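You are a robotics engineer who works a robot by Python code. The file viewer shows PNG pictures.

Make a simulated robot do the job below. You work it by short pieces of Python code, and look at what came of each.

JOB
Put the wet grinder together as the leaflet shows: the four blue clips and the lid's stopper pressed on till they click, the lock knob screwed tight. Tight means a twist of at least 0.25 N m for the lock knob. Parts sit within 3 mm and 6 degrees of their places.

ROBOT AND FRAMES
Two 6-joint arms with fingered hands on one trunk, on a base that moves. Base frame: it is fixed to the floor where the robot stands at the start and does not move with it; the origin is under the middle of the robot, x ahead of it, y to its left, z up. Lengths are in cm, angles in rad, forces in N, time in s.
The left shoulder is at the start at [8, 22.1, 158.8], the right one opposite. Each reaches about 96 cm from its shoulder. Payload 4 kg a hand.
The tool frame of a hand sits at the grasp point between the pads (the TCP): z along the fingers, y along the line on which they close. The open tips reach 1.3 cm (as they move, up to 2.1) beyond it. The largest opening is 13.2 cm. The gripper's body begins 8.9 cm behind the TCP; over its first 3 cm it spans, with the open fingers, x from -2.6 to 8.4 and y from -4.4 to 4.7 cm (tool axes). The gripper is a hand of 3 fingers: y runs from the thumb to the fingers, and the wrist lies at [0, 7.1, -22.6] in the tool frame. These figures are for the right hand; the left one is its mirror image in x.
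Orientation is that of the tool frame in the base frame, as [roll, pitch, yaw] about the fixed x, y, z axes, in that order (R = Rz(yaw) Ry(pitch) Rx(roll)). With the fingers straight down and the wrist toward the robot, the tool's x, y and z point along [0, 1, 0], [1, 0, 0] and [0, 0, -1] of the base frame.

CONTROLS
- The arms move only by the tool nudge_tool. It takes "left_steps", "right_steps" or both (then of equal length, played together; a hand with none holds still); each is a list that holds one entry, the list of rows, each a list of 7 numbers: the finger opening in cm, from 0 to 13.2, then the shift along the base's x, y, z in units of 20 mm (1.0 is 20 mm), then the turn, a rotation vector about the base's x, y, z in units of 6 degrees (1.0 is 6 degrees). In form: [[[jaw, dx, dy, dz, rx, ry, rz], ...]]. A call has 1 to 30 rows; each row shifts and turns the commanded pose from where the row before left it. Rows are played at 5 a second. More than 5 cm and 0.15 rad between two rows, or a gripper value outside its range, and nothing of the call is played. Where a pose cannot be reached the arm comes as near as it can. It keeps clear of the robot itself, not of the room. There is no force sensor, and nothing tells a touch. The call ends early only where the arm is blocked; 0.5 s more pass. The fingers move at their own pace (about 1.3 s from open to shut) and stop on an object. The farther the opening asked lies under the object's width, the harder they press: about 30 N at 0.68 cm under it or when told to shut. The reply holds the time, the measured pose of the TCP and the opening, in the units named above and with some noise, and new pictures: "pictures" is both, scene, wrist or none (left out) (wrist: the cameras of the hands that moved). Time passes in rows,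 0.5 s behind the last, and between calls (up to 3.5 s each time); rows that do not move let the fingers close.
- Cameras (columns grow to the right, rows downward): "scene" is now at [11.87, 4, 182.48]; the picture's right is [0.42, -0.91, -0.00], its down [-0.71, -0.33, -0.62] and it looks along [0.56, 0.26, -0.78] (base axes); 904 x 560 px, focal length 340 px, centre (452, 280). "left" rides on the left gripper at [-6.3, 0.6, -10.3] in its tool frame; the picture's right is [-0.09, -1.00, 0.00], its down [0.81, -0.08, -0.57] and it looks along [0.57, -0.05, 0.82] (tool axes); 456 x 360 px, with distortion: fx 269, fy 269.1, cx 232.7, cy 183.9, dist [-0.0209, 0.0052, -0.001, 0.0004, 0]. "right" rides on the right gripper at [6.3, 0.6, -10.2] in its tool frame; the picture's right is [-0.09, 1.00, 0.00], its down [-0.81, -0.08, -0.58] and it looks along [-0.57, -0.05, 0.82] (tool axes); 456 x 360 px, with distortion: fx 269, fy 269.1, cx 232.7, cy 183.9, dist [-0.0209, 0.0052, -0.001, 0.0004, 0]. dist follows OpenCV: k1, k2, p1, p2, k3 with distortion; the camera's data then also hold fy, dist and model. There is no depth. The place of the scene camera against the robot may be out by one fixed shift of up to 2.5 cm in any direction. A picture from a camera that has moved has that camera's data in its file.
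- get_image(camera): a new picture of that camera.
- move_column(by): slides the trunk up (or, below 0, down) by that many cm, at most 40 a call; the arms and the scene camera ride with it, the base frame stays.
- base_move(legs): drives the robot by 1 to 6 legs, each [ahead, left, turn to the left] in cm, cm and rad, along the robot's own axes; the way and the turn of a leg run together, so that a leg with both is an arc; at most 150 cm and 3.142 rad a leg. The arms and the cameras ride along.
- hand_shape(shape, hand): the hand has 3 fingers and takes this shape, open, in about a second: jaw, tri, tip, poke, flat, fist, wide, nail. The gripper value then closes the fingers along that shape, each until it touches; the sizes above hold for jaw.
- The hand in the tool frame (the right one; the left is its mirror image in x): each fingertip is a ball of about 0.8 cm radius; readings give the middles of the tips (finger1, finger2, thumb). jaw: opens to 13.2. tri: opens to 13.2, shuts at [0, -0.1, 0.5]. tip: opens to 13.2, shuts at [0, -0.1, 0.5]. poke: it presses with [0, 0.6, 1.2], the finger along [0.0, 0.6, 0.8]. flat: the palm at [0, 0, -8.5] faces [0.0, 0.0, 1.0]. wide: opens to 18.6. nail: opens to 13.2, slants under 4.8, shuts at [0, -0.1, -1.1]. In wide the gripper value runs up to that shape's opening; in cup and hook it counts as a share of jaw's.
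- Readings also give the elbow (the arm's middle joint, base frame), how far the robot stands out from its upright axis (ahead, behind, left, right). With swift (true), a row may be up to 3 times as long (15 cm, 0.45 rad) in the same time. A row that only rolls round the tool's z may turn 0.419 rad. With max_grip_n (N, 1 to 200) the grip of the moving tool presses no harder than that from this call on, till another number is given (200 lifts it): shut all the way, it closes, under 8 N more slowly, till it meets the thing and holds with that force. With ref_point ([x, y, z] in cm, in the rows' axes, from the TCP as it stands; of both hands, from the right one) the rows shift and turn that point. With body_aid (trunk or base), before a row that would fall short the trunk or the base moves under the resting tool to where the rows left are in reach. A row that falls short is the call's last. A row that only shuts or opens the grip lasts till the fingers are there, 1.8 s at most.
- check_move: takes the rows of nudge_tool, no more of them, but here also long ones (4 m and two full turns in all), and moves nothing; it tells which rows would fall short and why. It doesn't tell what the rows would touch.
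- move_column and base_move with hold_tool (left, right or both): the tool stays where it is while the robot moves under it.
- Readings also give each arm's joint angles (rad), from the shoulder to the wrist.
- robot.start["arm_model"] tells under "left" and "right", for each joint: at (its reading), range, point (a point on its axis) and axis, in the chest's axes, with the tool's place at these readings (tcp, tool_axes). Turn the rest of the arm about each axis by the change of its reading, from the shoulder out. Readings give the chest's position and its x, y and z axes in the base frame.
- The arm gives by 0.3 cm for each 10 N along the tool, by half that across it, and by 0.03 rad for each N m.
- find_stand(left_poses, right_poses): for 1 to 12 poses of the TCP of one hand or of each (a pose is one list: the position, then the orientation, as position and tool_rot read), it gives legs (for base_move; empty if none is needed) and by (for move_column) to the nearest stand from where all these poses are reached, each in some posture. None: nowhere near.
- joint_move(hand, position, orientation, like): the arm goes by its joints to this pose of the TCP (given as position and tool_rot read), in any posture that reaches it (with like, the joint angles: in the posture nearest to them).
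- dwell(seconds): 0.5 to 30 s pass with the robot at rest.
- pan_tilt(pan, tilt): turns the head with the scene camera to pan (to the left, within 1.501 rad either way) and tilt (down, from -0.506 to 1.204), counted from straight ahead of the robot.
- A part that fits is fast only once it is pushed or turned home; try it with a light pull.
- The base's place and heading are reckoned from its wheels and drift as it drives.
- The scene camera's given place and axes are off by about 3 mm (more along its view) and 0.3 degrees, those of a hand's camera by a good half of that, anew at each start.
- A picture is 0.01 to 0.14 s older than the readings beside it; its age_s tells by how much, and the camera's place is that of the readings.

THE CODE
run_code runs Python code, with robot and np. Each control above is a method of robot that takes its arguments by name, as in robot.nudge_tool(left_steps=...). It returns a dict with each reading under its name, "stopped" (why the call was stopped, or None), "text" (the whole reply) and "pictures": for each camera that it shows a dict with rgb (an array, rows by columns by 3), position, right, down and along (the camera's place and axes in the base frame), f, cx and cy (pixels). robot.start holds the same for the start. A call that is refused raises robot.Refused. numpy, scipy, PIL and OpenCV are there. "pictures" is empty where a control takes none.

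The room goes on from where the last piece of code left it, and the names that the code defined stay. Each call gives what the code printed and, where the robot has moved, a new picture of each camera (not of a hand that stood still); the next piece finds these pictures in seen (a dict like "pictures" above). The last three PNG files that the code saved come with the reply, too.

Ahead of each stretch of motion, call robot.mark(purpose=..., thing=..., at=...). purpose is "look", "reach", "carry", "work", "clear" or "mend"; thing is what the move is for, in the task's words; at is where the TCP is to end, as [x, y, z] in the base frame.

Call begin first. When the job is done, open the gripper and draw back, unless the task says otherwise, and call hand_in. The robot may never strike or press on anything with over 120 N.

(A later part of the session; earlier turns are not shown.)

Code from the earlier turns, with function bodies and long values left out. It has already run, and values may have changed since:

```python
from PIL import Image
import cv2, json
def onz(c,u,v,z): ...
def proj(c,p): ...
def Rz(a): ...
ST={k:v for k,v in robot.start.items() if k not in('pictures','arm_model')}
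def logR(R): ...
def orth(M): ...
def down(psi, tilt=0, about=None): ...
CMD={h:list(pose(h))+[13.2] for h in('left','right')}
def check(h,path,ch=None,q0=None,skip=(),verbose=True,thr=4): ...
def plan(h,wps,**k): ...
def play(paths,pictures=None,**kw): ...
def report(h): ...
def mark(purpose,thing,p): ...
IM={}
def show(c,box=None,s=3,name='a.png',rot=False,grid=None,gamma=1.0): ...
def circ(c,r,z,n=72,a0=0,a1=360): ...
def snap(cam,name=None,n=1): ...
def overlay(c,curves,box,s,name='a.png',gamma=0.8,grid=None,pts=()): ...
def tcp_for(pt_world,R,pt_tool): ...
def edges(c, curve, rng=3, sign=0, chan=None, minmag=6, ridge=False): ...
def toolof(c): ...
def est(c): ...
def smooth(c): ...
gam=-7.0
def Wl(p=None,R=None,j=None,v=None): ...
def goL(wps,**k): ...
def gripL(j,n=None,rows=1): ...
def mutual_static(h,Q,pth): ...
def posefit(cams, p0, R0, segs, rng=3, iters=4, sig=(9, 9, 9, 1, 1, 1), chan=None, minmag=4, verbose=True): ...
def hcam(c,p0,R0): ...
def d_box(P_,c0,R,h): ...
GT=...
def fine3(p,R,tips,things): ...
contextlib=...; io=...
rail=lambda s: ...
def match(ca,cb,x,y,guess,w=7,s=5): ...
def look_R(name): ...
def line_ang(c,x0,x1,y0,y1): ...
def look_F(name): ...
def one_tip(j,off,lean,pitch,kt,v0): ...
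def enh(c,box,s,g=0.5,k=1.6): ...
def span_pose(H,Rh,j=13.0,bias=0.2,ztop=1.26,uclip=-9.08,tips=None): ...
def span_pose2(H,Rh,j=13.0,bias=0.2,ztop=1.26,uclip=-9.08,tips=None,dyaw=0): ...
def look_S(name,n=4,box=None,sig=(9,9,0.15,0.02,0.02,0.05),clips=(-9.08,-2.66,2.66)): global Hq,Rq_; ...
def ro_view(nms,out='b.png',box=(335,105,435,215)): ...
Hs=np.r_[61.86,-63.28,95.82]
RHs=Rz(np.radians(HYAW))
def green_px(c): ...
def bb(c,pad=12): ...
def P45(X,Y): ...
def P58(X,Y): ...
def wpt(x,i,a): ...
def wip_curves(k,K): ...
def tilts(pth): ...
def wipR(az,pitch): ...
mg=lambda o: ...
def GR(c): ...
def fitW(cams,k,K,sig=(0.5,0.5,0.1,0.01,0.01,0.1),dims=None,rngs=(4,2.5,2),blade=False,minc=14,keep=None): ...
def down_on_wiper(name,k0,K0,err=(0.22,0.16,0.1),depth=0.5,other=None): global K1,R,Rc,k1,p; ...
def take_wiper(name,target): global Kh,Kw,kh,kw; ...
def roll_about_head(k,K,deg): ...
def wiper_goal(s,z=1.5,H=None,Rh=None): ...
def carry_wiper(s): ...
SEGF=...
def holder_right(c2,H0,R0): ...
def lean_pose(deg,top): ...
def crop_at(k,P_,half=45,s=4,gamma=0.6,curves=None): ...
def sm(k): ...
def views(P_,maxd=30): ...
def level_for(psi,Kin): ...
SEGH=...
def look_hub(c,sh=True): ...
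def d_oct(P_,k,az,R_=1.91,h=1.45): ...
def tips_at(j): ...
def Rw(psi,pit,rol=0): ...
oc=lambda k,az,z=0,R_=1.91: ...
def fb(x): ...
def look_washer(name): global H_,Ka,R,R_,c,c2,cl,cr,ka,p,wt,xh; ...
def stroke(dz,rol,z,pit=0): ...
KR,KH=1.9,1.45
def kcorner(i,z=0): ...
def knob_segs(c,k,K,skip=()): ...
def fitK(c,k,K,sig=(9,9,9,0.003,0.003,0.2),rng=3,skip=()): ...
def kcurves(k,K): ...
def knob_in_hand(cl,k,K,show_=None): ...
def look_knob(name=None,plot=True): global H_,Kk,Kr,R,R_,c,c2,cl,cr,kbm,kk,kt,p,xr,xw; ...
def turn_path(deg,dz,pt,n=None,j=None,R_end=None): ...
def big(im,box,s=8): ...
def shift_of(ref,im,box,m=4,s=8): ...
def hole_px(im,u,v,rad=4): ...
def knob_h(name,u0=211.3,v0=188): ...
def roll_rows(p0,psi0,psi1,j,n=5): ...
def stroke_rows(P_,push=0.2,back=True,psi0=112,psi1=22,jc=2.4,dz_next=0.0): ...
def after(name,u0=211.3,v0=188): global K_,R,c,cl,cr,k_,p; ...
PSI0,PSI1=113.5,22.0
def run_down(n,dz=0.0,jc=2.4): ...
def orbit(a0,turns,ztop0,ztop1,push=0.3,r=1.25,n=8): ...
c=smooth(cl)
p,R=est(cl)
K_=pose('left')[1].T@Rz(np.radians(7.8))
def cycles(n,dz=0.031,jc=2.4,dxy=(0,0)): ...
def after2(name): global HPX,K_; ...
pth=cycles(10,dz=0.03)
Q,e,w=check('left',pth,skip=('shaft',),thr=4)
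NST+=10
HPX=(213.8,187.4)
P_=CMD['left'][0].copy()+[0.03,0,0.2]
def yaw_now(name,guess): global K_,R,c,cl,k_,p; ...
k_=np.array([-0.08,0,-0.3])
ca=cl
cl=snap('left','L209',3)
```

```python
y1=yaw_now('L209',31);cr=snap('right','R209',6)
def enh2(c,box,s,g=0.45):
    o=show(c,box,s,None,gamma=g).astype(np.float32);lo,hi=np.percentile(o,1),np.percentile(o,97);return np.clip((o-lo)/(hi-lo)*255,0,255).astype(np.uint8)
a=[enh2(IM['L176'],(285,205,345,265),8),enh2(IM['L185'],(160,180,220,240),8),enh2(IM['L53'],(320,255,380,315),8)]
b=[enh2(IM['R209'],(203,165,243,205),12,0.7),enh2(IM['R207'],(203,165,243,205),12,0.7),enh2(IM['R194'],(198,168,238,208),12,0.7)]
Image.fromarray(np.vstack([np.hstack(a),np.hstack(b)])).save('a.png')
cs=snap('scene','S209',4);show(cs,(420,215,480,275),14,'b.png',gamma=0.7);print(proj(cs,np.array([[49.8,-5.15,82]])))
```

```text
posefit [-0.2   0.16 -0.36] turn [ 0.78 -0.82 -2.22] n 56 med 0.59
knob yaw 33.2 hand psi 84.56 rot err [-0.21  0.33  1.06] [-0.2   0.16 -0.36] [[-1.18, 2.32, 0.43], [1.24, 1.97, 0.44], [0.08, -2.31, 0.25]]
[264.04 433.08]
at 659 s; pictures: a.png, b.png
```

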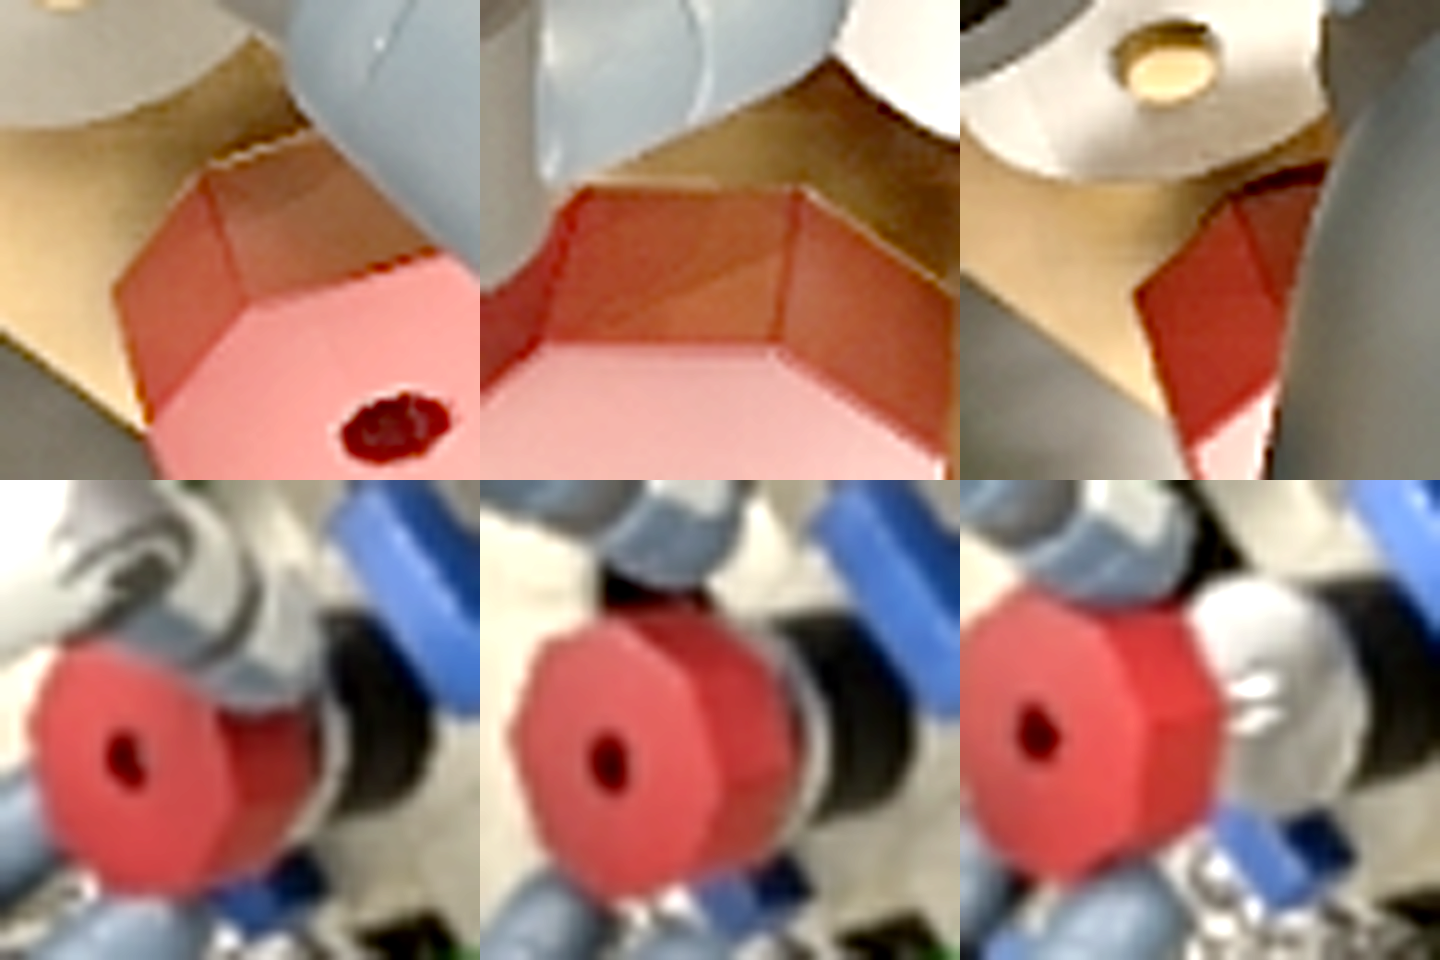

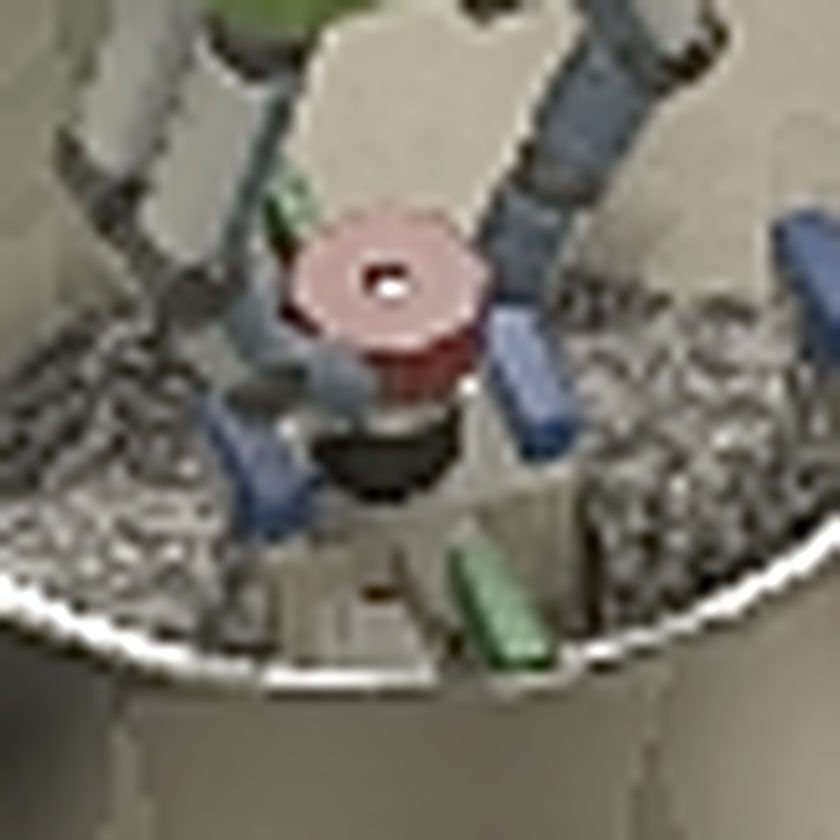

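```python
c53=sm('L53');KB=np.array([49.85,-5.2,83.7])
# shift the model so that its corners match this view
cor=np.array([kcorner(i,-KH) for i in range(8)])@Rz(np.radians(-1)).T+KB
print(proj(c53,cor).round(1).tolist(),'elev',np.degrees(np.arctan2(c53['position'][2]-81.6,np.linalg.norm(c53['position'][:2]-KB[:2]))))
obs=np.array([[341.7,291.5],[353.7,280]]);pp=proj(c53,cor[[3,2]]);du=(obs-pp).mean(0);print(obs-pp)
o=np.ascontiguousarray(enh2(IM['L53'],(335,265,375,305),22,0.4));o2=o.copy()
for cv_,col in[(np.vstack([cor,cor[:1]]),(0,255,0))]+[(circ(KB,r_,81.55),cl_) for r_,cl_ in((0.8,(0,255,255)),(1.1,(255,0,255)),(1.4,(255,255,0)))]:
    uv=(proj(c53,cv_)+du-[335,265]+0.5)*22;cv2.polylines(o2,[np.round(uv).astype(np.int32)],False,col,1,cv2.LINE_AA)
Image.fromarray(np.hstack([o,o2])).save('a.png')
out=[]
for k,c_ in IM.items():
    if 'position' not in c_: continue
    d=KB-c_['position']
    if d@c_['along']<3: continue
    uv=np.array(proj(c_,KB[None])).reshape(-1);h,w=c_['rgb'].shape[:2]
    if 5<uv[0]<w-5 and 5<uv[1]<h-5 and np.linalg.norm(d)<60: out.append((k,round(float(np.linalg.norm(d))),round(float(np.degrees(np.arcsin(-d[2]/np.linalg.norm(d))))),uv.round().tolist()))
print(out)
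```

```text
[[391.7, 281.1], [375.1, 276.1], [353.2, 281.0], [340.3, 292.3], [343.2, 302.8], [358.8, 307.0], [378.7, 302.9], [392.5, 292.4]] elev 30.739565343822445
[[ 1.43 -0.85]
 [ 0.52 -1.01]]
[('L1', 47, 81, [191.0, 30.0]), ('L2', 51, 67, [123.0, 67.0]), ('L3', 34, 53, [59.0, 110.0]), ('L5', 44, 63, [105.0, 79.0]), ('L8', 49, 51, [21.0, 80.0]), ('R33', 43, 55, [408.0, 305.0]), ('R37', 56, 54, [433.0, 251.0]), ('L38', 58, 52, [85.0, 353.0]), ('L45', 42, 53, [327.0, 170.0]), ('L46', 34, 41, [359.0, 225.0]), ('L47', 27, 22, [417.0, 332.0]), ('L48', 29, 29, [391.0, 289.0]), ('L53', 22, 26, [377.0, 312.0]), ('L58', 46, 26, [157.0, 327.0]), ('L60', 45, 22, [153.0, 350.0]), ('L161', 22, 63, [269.0, 207.0]), ('L162', 19, 56, [276.0, 224.0]), ('L163a', 19, 56, [276.0, 224.0]), ('L163', 22, 61, [271.0, 199.0]), ('L168', 21, 66, [223.0, 204.0]), ('L169', 19, 58, [227.0, 215.0]), ('L170a', 19, 58, [227.0, 216.0]), ('L170', 22, 63, [228.0, 192.0]), ('L175', 20, 43, [322.0, 226.0]), ('L176', 18, 37, [334.0, 258.0]), ('L177', 20, 44, [321.0, 222.0]), ('L181', 17, 44, [191.0, 200.0]), ('L182', 16, 37, [188.0, 234.0]), ('L183', 15, 36, [188.0, 242.0]), ('L184', 15, 35, [189.0, 246.0]), ('L185', 15, 37, [185.0, 251.0]), ('L186', 17, 47, [194.0, 207.0]), ('L191', 14, 65, [237.0, 138.0]), ('L192', 12, 58, [234.0, 169.0]), ('L193', 14, 64, [233.0, 139.0])]
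at 659 s; pictures: a.png
```

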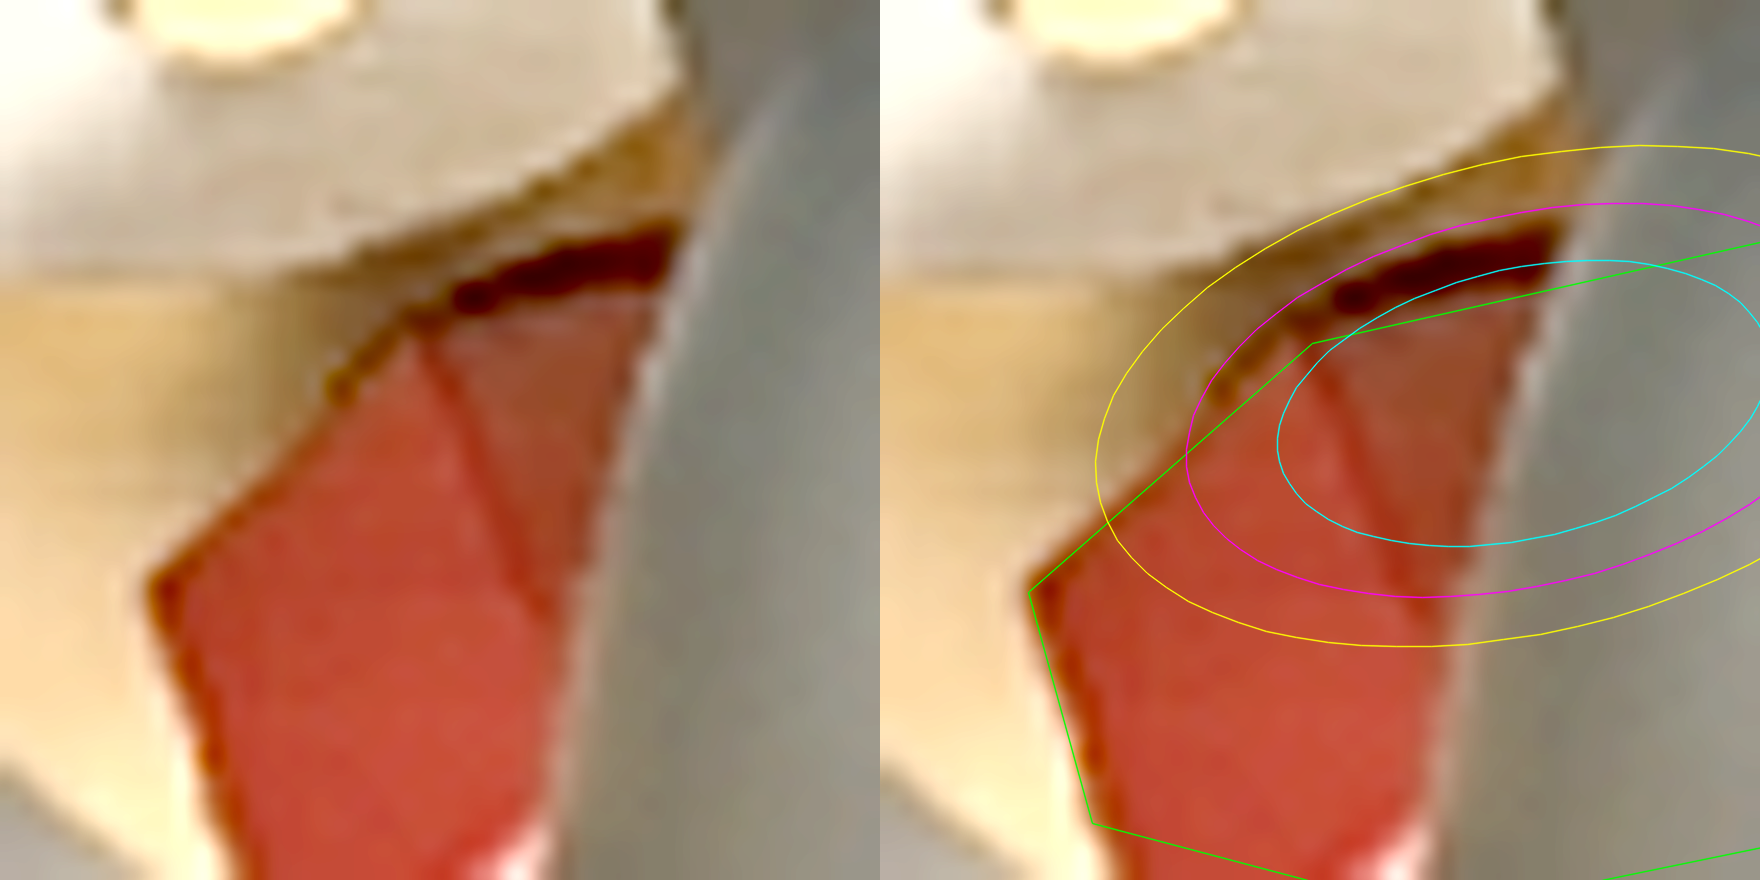

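```python
def avg_pose(n=8):
    ps=[toolof(snap('left')) for i in range(n)];return np.mean([q[0] for q in ps],0),orth(np.mean([q[1] for q in ps],0))
pa,Ra=avg_pose(4);ja=np.array(ST['left_joint angles']);ca=snap('left','L210',3)
gripL(4.3,15)
pb,Rb_=avg_pose(4);jb=np.array(ST['left_joint angles']);cb=snap('left','L211',3)
print('spring back',pb-pa,np.degrees(logR(Rb_@Ra.T)),(jb-ja).round(3));report('left')
for cc in(ca,cb):
    c_=smooth(cc);H_,R_,_,_=look_hub(c_,False);hl=hcam(c_,H_,R_)
    k2,K2=fitK(hl,np.array([0,0,4.62]),Rz(np.radians(32-79.5)),rng=3);print('hub yaw in tool',np.degrees(np.arctan2(*(est(cc)[1].T@R_)[[1,0],0])),'knob on holder',k2,np.degrees(np.arctan2(K2[1,0],K2[0,0])))
overlay(hl,kcurves(k2,K2),(180,95,290,205),9,'a.png',gamma=0.7);
```

```text
grip 4.37 [[-1.23, 2.96, 0.51], [1.27, 2.96, 0.52], [-0.03, -2.88, 0.33]] None t 660.7
spring back [0.24 0.06 0.17] [-0.13 -0.28 -1.07] [ 0.    0.    0.   -0.01  0.01 -0.01 -0.02]
left at [ 61.94 -63.29 100.21] err [0.27 0.15 0.05] rot [-0.31  0.09 -0.14] jaw 4.37 t 660.7
posefit [ 61.91 -63.34  95.82] turn [-0.01 -0.02 -1.26] n 62 med 0.30
posefit [-0.02  0.05  4.47] turn [-0.09 -0.03 -5.86] n 117 med 0.18
hub yaw in tool 96.5160843069166 knob on holder [-0.02  0.05  4.47] -53.35822512969768
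posefit [ 61.97 -63.37  95.82] turn [-0.01 -0.02 -1.27] n 64 med 0.54
posefit [-0.01  0.02  4.58] turn [-0.08 -0.03 -5.22] n 117 med 0.19
hub yaw in tool 95.36110327580111 knob on holder [-0.01  0.02  4.58] -52.72401747795168
at 661 s; pictures: scene, left, a.png
```

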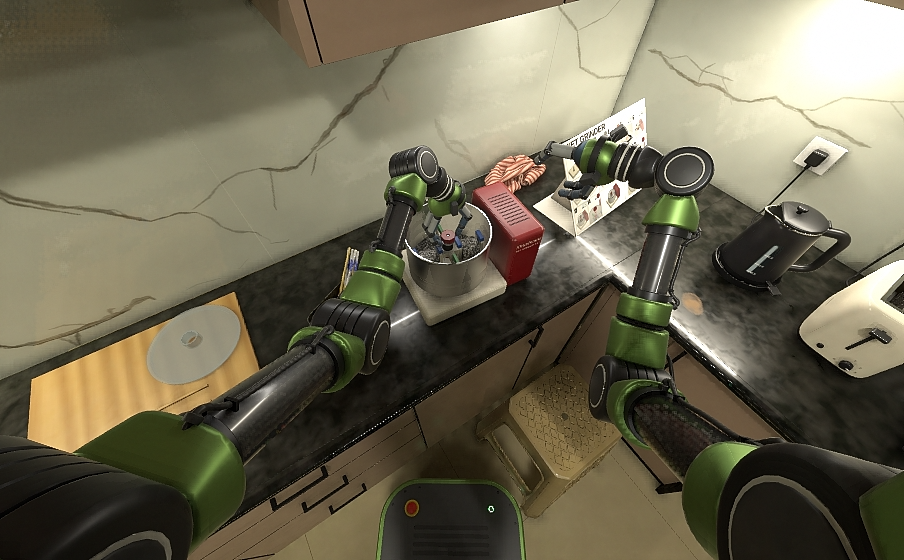

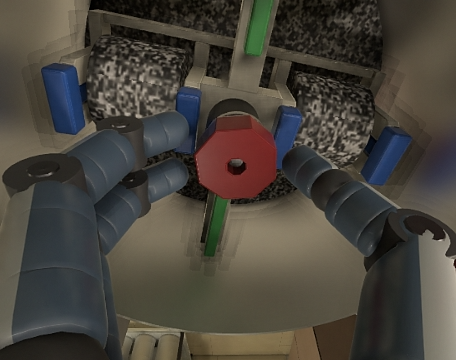

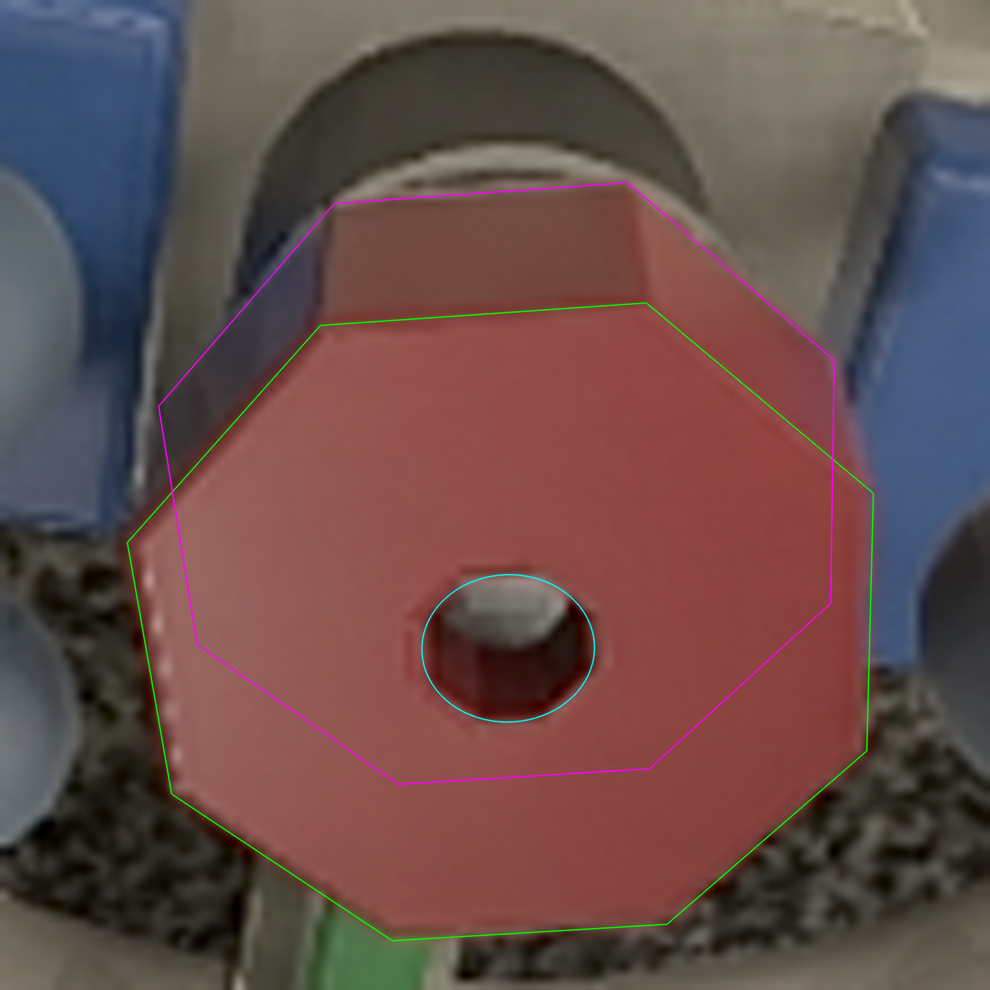

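```python
cr=snap('right','R211',6);cs=snap('scene','S211',4)
ref=IM['R191']['rgb'];im=cr['rgb']
for nm,box in(('motor vents',(240,35,300,90)),('motor vents2',(255,100,300,135)),('base corner',(258,240,290,268)),('far wiper',(195,135,215,152)),('clip Ri',(236,165,250,186)),('near wiper',(240,203,262,225)),('rim',(190,110,235,122)),('chopsticks',(150,250,200,275))): print(nm,shift_of(ref,im,box))
Image.fromarray(np.hstack([show(IM['R191'],(140,20,320,290),4,None),show(cr,(140,20,320,290),4,None)])).save('a.png')
LD=np.array([80,3.65,84.8]);out=[]
for k,c_ in IM.items():
    if 'position' not in c_: continue
    d=LD-c_['position']
    if d@c_['along']<3: continue
    uv=np.array(proj(c_,LD[None])).reshape(-1);h,w=c_['rgb'].shape[:2]
    if 5<uv[0]<w-5 and 5<uv[1]<h-5 and np.linalg.norm(d)<60: out.append((k,round(float(np.linalg.norm(d))),round(float(np.degrees(np.arcsin(-d[2]/np.linalg.norm(d))))),uv.round().tolist()))
print(out)
SP=np.array([51.6,35.75,84.1]);out=[]
for k,c_ in IM.items():
    if 'position' not in c_: continue
    d=SP-c_['position']
    if d@c_['along']<3: continue
    uv=np.array(proj(c_,SP[None])).reshape(-1);h,w=c_['rgb'].shape[:2]
    if 5<uv[0]<w-5 and 5<uv[1]<h-5 and np.linalg.norm(d)<60: out.append((k,round(float(np.linalg.norm(d))),round(float(np.degrees(np.arcsin(-d[2]/np.linalg.norm(d))))),uv.round().tolist()))
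print(out)
```

```text
motor vents (array([-0.75, -0.12]), np.float32(0.9939396))
motor vents2 (array([-0.67, -0.41]), np.float32(0.99459535))
base corner (array([-0.31, -0.24]), np.float32(0.99771655))
far wiper (array([ 0.65, -1.19]), np.float32(0.9588125))
clip Ri (array([-0.07,  0.01]), np.float32(0.9466799))
near wiper (array([-1.27, -0.22]), np.float32(0.9598247))
rim (array([-0.3 , -0.19]), np.float32(0.9931634))
chopsticks (array([-0.23, -0.36]), np.float32(0.96388745))
[('L0', 29, 68, [223.0, 119.0]), ('L1', 54, 58, [350.0, 127.0]), ('L3', 49, 32, [163.0, 294.0]), ('L5', 56, 42, [176.0, 240.0]), ('R9', 47, 45, [196.0, 173.0]), ('R10', 30, 36, [344.0, 260.0]), ('R12', 24, 21, [414.0, 337.0]), ('R13', 24, 21, [414.0, 337.0]), ('R14', 26, 31, [378.0, 276.0]), ('R33', 38, 62, [325.0, 67.0]), ('R34', 25, 62, [391.0, 176.0]), ('R35', 24, 62, [390.0, 177.0]), ('R36', 26, 64, [380.0, 175.0]), ('R37', 52, 59, [369.0, 72.0]), ('L58', 43, 27, [382.0, 308.0]), ('L60', 42, 22, [397.0, 336.0]), ('L79', 27, 37, [69.0, 51.0]), ('L81', 26, 41, [105.0, 72.0])]
[('L2', 54, 60, [365.0, 99.0]), ('L3', 38, 44, [435.0, 155.0]), ('L5', 47, 54, [388.0, 116.0]), ('L8', 44, 60, [299.0, 143.0]), ('L33', 37, 68, [216.0, 294.0]), ('R33', 43, 53, [90.0, 301.0]), ('L37', 48, 70, [281.0, 256.0]), ('R37', 48, 71, [188.0, 256.0]), ('L69', 36, 25, [339.0, 306.0]), ('L70', 34, 17, [342.0, 332.0]), ('L71', 34, 17, [342.0, 333.0]), ('L72', 35, 27, [354.0, 303.0]), ('L101', 29, 26, [225.0, 311.0]), ('L102', 29, 21, [224.0, 326.0]), ('L103a', 29, 21, [223.0, 326.0]), ('L103', 30, 30, [233.0, 293.0]), ('L128', 38, 16, [287.0, 301.0]), ('L129', 38, 14, [284.0, 309.0]), ('L130a', 38, 14, [285.0, 309.0]), ('L130', 39, 20, [288.0, 284.0])]
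at 661 s; pictures: a.png
```

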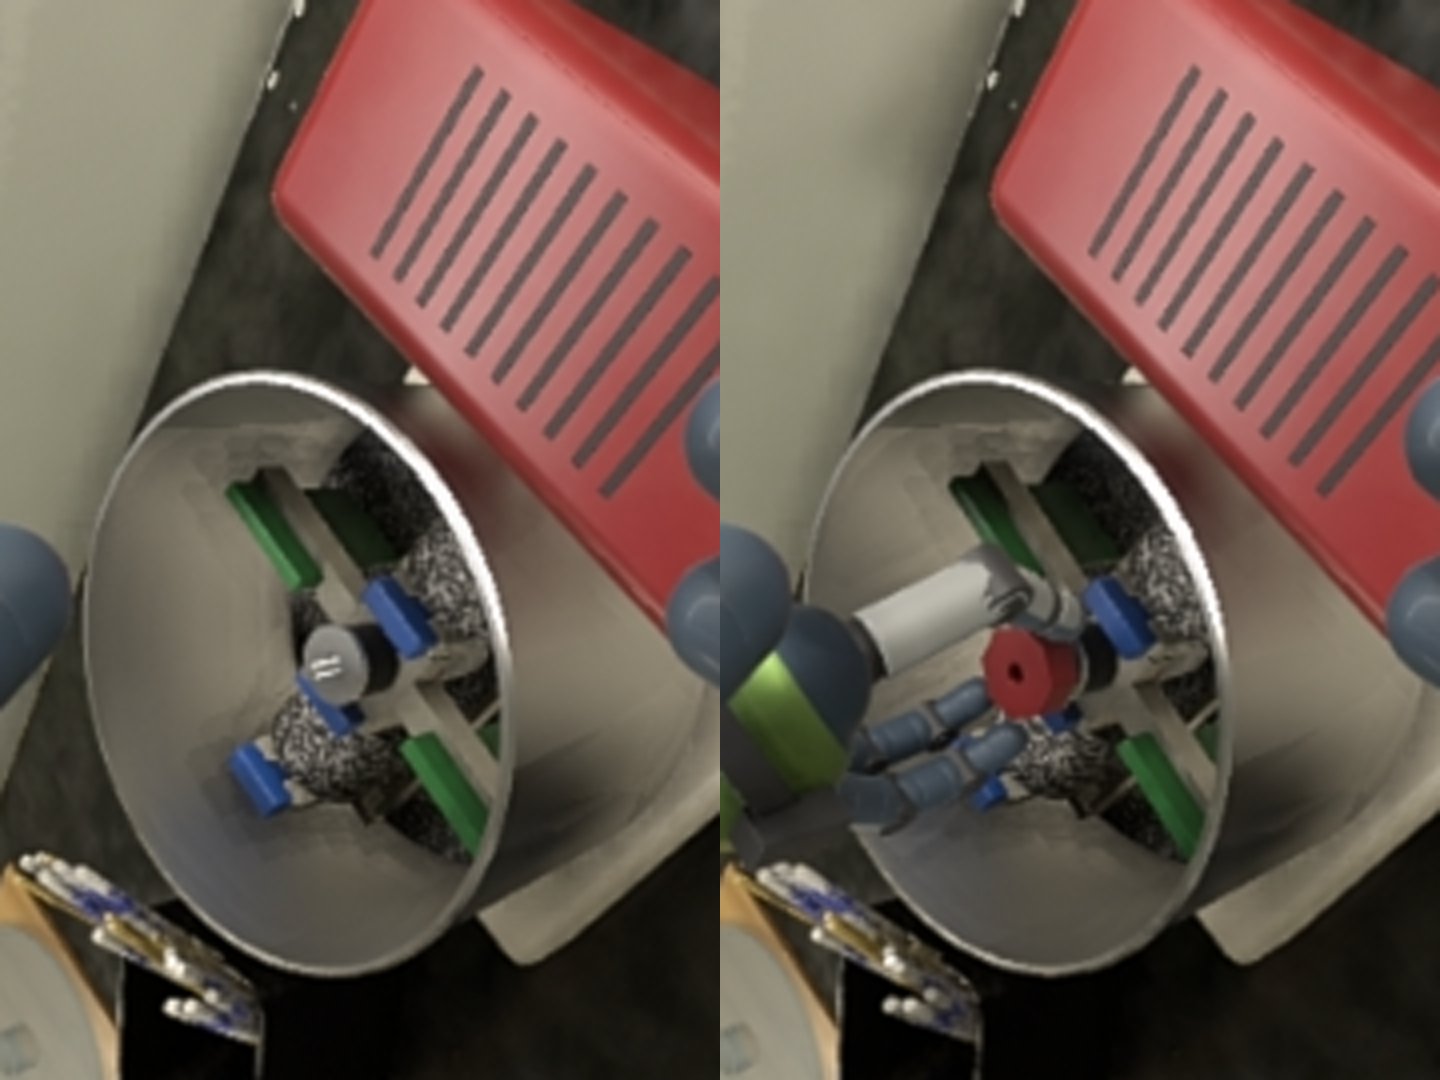

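```python
print('gam',gam)
c7=sm('L167')
def line_yaw(c,a,b,z,rng=3):
    A,B=onz(c,*a,z),onz(c,*b,z);uv=edges(c,A+(B-A)*np.linspace(0.03,0.97,60)[:,None],rng,0,None,4);P_=np.array([onz(c,u,v,z) for u,v in uv])[:,:2]
    for _ in range(3):
        m=P_.mean(0);d=np.linalg.svd(P_-m)[2];r=(P_-m)@d[1];P_=P_[np.abs(r)<max(2.5*np.median(np.abs(r)),0.01)]
    return round(float(np.degrees(np.arctan2(d[0][1],d[0][0]))%180),2),len(P_)
print('base far edge L167',line_yaw(c7,(86,38),(392,52),86.8),line_yaw(c7,(86,38),(392,52),85))
with contextlib.redirect_stdout(io.StringIO()): H7,R7=posefit([c7],Hs,RHs,SEGF,rng=3,sig=(9,9,0.02,0.003,0.003,0.05))
print('holder L167',np.degrees(np.arctan2(R7[1,0],R7[0,0])))
# now: the holder's far rail and the arms
for nm in('L180','L190','L211'):
    c_=sm(nm);H_,R_=posefit([c_],Hs,RHs,SEGH[:2]+[((0.39,-4.2,1.5),(0.39,-7.5,1.5),0,(-1,2,-1)),((-0.39,-4.2,1.5),(-0.39,-7.5,1.5),0,(-1,2,-1)),((0.39,5,1.5),(0.39,9.5,1.5),0,(-1,2,-1)),((-0.39,5,1.5),(-0.39,9.5,1.5),0,(-1,2,-1))]+SEGH[2:],rng=3,sig=(9,9,0.02,0.003,0.003,0.05),verbose=False)
    print(nm,H_,np.degrees(np.arctan2(R_[1,0],R_[0,0])))
c0_=sm('L180');print('shaft top edge L180',line_yaw(c0_,(223,150.3),(243.5,151.3),98.05,2),'shaft foot L178',line_yaw(sm('L178'),(221.5,100.7),(246,103.3),95.82,2))
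c2=smooth(cr);print('vents',[line_yaw(c2,a,b,101,2) for a,b in(((258,37),(233,84)),((305,82),(283,136)))],'motor edge',line_yaw(c2,(210,73),(303,172),101,3))
Image.fromarray(np.hstack([show(IM['L211'],None,2,None),show(IM['L190'],None,2,None)])).save('a.png')
```

```text
gam -7.0
base far edge L167 (83.64, 57) (83.64, 57)
holder L167 79.64701403943002
L180 [ 61.84 -63.43  95.82] 79.60047153749707
L190 [ 61.92 -63.27  95.82] 79.76793446375743
L211 [ 61.97 -63.35  95.82] 77.86383245178133
shaft top edge L180 (83.33, 60) shaft foot L178 (79.95, 48)
vents [(83.4, 48), (99.84, 46)] motor edge (173.88, 57)
at 661 s; pictures: a.png
```

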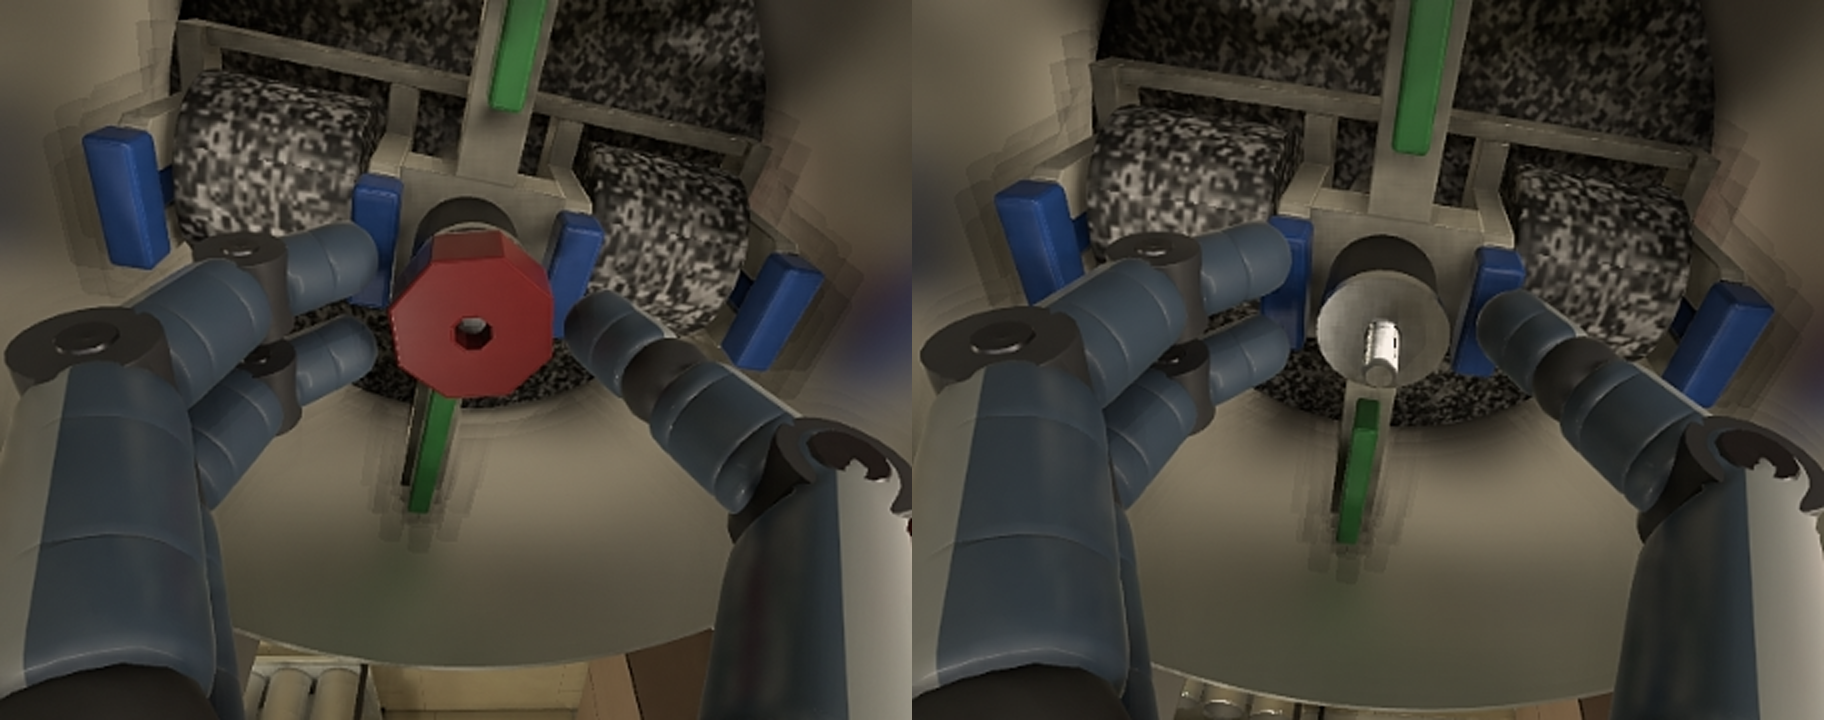

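```python
Hc=np.array([61.93,-63.33,95.82]);YH=77.9;RHc=Rz(np.radians(YH))
def gt_holder(yaw):
    Rr=Rz(np.radians(yaw));g={}
    g['arm']=lambda P_:d_box(P_,Hc-[0,0,0.65],Rr,[0.8,10.08,0.65])
    g['wipF']=lambda P_:d_box(P_,Hc+Rr@[0,-6.87,0.75],Rr,[0.39,2.88,0.75])
    return g
G2={k:GT[k] for k in('drum','rails','forks','stones','clipLi','clipRi','clipLo','clipRo','bush')};KTOP=100.42;G2['knob']=GT['knob'];G2.update(gt_holder(YH))
Ra_=wipR(YH-90,10);pa_=tcp_for(Hc+RHc@[0,-7.2,-0.55],Ra_,[0,-0.05,0.45])
print(pa_,fine3(pa_,Ra_,tips_at(2.7),G2));print('closed',fine3(pa_,Ra_,tips_at(1.4),G2))
EO2=np.array([0.27,0.17,-0.05]);c0=CMD['left'][0].copy()
wl=[Wl(c0+RHc@[0,-3.5,0.4],wipR(YH-88,4),4.3,1.5),Wl(pa_-EO2+[-0.4,0.1,4.3],wipR(YH-90,9),4.3,1.5),Wl(pa_-EO2+[0,0,2.6],Ra_,2.7,1.2),Wl(pa_-EO2,Ra_,2.7,1.0)]
pth=plan('left',wl);Q,e,w=check('left',pth,skip=('shaft',),thr=5);print(mutual_static('left',Q,pth))
for p_,R_,j in pth:
    f=fine3(p_+EO2,R_,tips_at(j),G2);k=min(f,key=lambda k:f[k][0]);print(p_.round(1),j,k,f[k],f['drum'])
```

```text
[ 68.9  -64.77  95.71] {'drum': (0.86, 'f-', 15), 'rails': (3.34, 'f+', 0), 'forks': (3.33, 'f+', 5), 'stones': (3.09, 'f+', 2), 'clipLi': (3.23, 'f+', 9), 'clipRi': (4.29, 'th', 9), 'clipLo': (5.13, 'f+', 12), 'clipRo': (5.46, 'th', 15), 'bush': (3.33, 'f+', 19), 'knob': (3.5, 'f+', 18), 'arm': (0.6, 'f+', 0), 'wipF': (1.05, 'f-', 0)}
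closed {'drum': (0.98, 'f-', 15), 'rails': (3.33, 'f+', 0), 'forks': (3.31, 'f+', 6), 'stones': (3.23, 'f+', 4), 'clipLi': (3.19, 'f+', 10), 'clipRi': (4.25, 'th', 9), 'clipLo': (5.29, 'f+', 15), 'clipRo': (5.59, 'th', 15), 'bush': (3.27, 'f+', 19), 'knob': (3.42, 'f+', 18), 'arm': (-0.05, 'f+', 0), 'wipF': (0.43, 'f-', 0)}
left rows 12 ikerr 0.00@11 margins [1.64 1.33 0.75 2.32 0.63 0.7 ] maxdq 0.06 qend [-0.2   0.84  0.78  0.54 -1.13  1.98] {'gdrum': (1.0, 'fing', 11), 'motor': (4.4, 'fing', 9)}
(np.float64(15.6), 'wrist', 'tip', 0)
[ 62.  -63.5 100.2] 4.3 knob (0.33, 'th', 0) (4.66, 'th', 15)
[ 62.6 -63.6 100.3] 4.3 knob (0.24, 'f+', 0) (4.58, 'th', 15)
[ 63.7 -63.9 100.4] 4.3 knob (0.34, 'f+', 0) (4.35, 'th', 15)
[ 65.1 -64.2 100.4] 4.3 knob (1.05, 'f+', 0) (3.5, 'f-', 10)
[ 66.5 -64.5 100.3] 4.3 knob (2.09, 'f+', 0) (2.49, 'f-', 9)
[ 67.5 -64.7  99.8] 4.3 drum (1.61, 'f-', 10) (1.61, 'f-', 10)
[ 68.2 -64.9  99.1] 2.7 drum (1.27, 'f-', 11) (1.27, 'f-', 11)
[ 68.5 -64.9  98.2] 2.7 drum (0.97, 'f-', 15) (0.97, 'f-', 15)
[ 68.6 -64.9  97.2] 2.7 arm (0.72, 'f+', 0) (0.87, 'f-', 15)
[ 68.6 -64.9  96.4] 2.7 arm (0.6, 'f+', 0) (0.86, 'f-', 15)
[ 68.6 -64.9  96. ] 2.7 arm (0.6, 'f+', 0) (0.86, 'f-', 15)
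[ 68.6 -64.9  95.8] 2.7 arm (0.6, 'f+', 0) (0.86, 'f-', 15)
at 661 s; pictures: none, as the robot has not moved
```

```python
pa_=tcp_for(Hc+RHc@[0,-7.0,-0.5],Ra_,[0,-0.05,0.45])
wl=[Wl(c0+RHc@[0,-3.0,1.0],wipR(YH-87,4),4.3,1.5),Wl(pa_-EO2+[-0.4,0.1,4.3],wipR(YH-90,9),4.3,1.5),Wl(pa_-EO2+[0,0,2.6],Ra_,2.7,1.2),Wl(pa_-EO2,Ra_,2.7,1.0)]
mark('mend','roller holder',pa_)
goL(wl,skip=('shaft',),minclr=0.5)
cl=snap('left','L212',4);cr=snap('right','R212',4);c=smooth(cl);p,R=est(cl)
print(SEGF)
def holder_far(c,yaw):
    H_,R_=posefit([c],Hc,Rz(np.radians(yaw)),[((0.8,-2.3,0),(0.8,-5.0,0),0),((-0.8,-2.3,0),(-0.8,-5.5,0),0),((0.8,-9.0,0),(0.8,-10.0,0),0),((-0.8,-8.5,0),(-0.8,-10.0,0),0),((-0.7,-10.08,0),(0.7,-10.08,0),0),((0.9,-1.98,0),(2.0,-1.98,0),0),((-0.9,-1.98,0),(-2.0,-1.98,0),0)],rng=3,sig=(9,9,0.02,0.003,0.003,0.1))
    print('holder yaw %.2f'%np.degrees(np.arctan2(R_[1,0],R_[0,0])));return H_,R_
H_,R_=holder_far(c,YH);print('tips',((p+cl['tips']@R.T-H_)@R_).round(2).tolist())
arm=np.array([[0.8,-2,0],[0.8,-10.08,0],[-0.8,-10.08,0],[-0.8,-2,0]])
overlay(hcam(c,H_,R_),[arm],(60,0,420,360),3,'a.png',gamma=0.7,grid=20);
```

```text
left rows 12 ikerr 0.00@11 margins [1.63 1.33 0.76 2.33 0.63 0.7 ] maxdq 0.06 qend [-0.2   0.83  0.8   0.54 -1.14  1.99] {'gdrum': (1.2, 'fing', 11)}
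left at [ 68.77 -64.76  95.81] err [ 0.33  0.15 -0.  ] rot [ 0.21 -0.25 -0.16] jaw 2.68 t 663.5
[((0.8, 2.3, 0), (0.8, 9.5, 0), 0), ((-0.8, 2.3, 0), (-0.8, 9.5, 0), 0), ((0.275, 4.6, 0), (0.275, 9, 0), 0), ((-0.275, 4.6, 0), (-0.275, 9, 0), 0), ((0.9, 1.98, 0), (2.0, 1.98, 0), 0), ((-0.9, 1.98, 0), (-2.0, 1.98, 0), 0), ((-1.0, -1.98, 0), (-2.1, -1.98, 0), 0), ((0.8, -8.9, 0), (0.8, -10, 0), 0), ((-0.8, -8.9, 0), (-0.8, -10, 0), 0), ((-0.7, -10.08, 0), (0.7, -10.08, 0), 0)]
posefit [ 61.88 -63.45  95.82] turn [-0.    0.02  0.14] n 72 med 0.29
holder yaw 78.04
tips [[2.21, -8.28, -0.35], [2.14, -5.92, -0.75], [-2.17, -7.04, -0.53]]
at 663 s; pictures: scene, left, a.png
```

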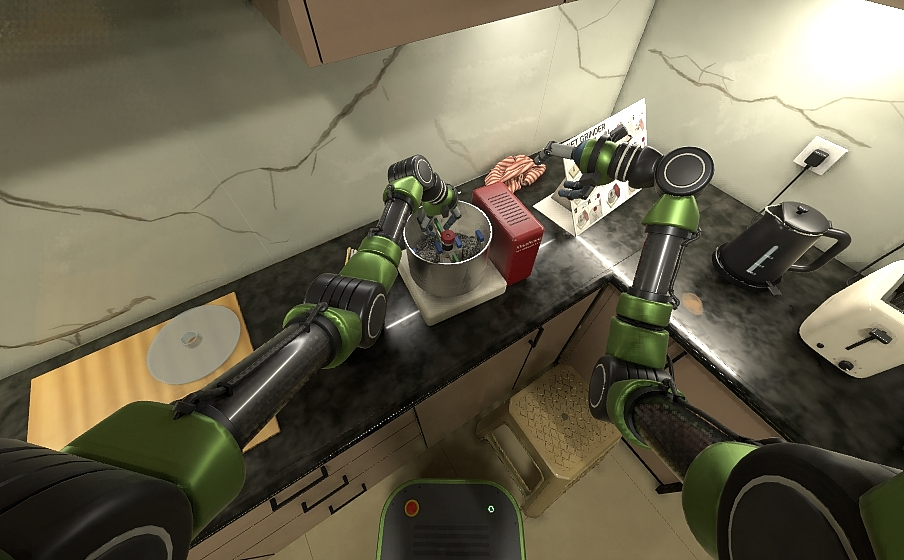

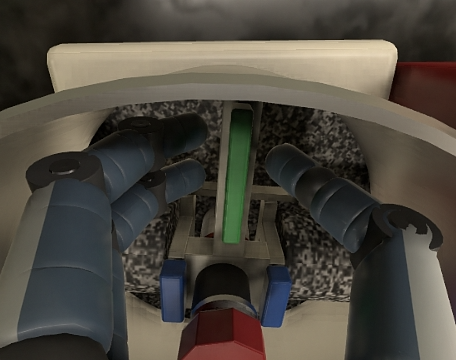

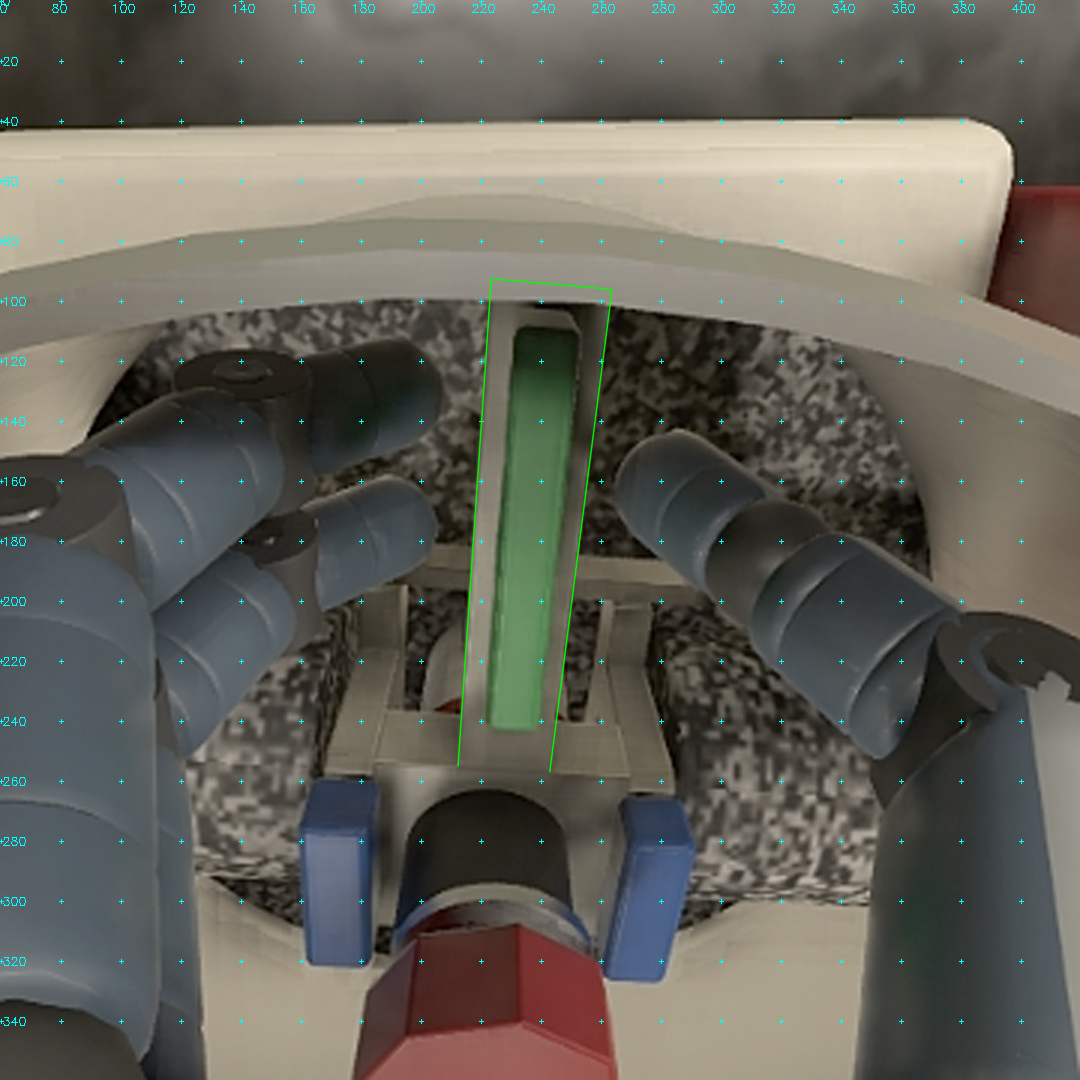

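```python
def knob_corner_az(c,guess):
    # azimuth of the knob's upright edge that faces the camera
    ctr=H_[:2];best=None;im=c['rgb'].astype(np.float32).mean(2)
    pts=np.array([[*(ctr+KR*np.array([np.cos(np.radians(guess)),np.sin(np.radians(guess))])),z] for z in np.linspace(99.15,100.25,14)])
    uv=edges(c,pts,4,0,None,1.5);az=[]
    for u,v in uv:
        o=c['position'];d=onz(c,u,v,99.0)-o;d/=np.linalg.norm(d);e=o[:2]-ctr;a=d[:2]@d[:2];b=2*e@d[:2];t=(-b-np.sqrt(b*b-4*a*(e@e-KR**2)))/(2*a);q=e+t*d[:2];az.append(np.degrees(np.arctan2(q[1],q[0])))
    return round(float(np.median(az)),1),len(az)
print('before: base',line_yaw(c,(60,42.5),(380,39.5),86.8),'knob corner',knob_corner_az(c,-19.7))
gripL(0.7,20)
c0,R0,j0=CMD['left'];piv=np.r_[Hc[:2]-EO2[:2],c0[2]]
pth=[(piv+Rz(np.radians(a))@(c0-piv),Rz(np.radians(a))@R0,j0) for a in(1.2,2.6,4.0,5.2,6.0)]
play({'left':pth})
cl=snap('left','L213',4);cr=snap('right','R213',4);c=smooth(cl);p,R=est(cl)
H_,R_=holder_far(c,81);print('tips',((p+cl['tips']@R.T-H_)@R_).round(2).tolist(),cl['tips'].tolist())
overlay(hcam(c,H_,R_),[arm],(60,0,420,360),3,'a.png',gamma=0.7,grid=20);
```

```text
before: base (83.61, 45) knob corner (-19.4, 14)
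grip 1.12 [[-1.19, 1.09, 0.38], [1.12, 1.09, 0.39], [-0.07, -1.04, 0.2]] None t 664.9
left at [ 68.6  -64.09  95.86] err [0.05 0.1  0.05] rot [-0.16 -0.12 -0.33] jaw 1.09 t 666.5
posefit [ 61.87 -63.18  95.82] turn [ 0.   -0.   -1.06] n 61 med 0.32
holder yaw 79.94
tips [[1.33, -7.98, -0.11], [1.26, -5.68, -0.6], [-0.74, -6.96, -0.29]] [[-1.19, 0.94, 0.31], [1.16, 1.01, 0.38], [-0.02, -1.06, 0.29]]
at 667 s; pictures: scene, left, a.png
```

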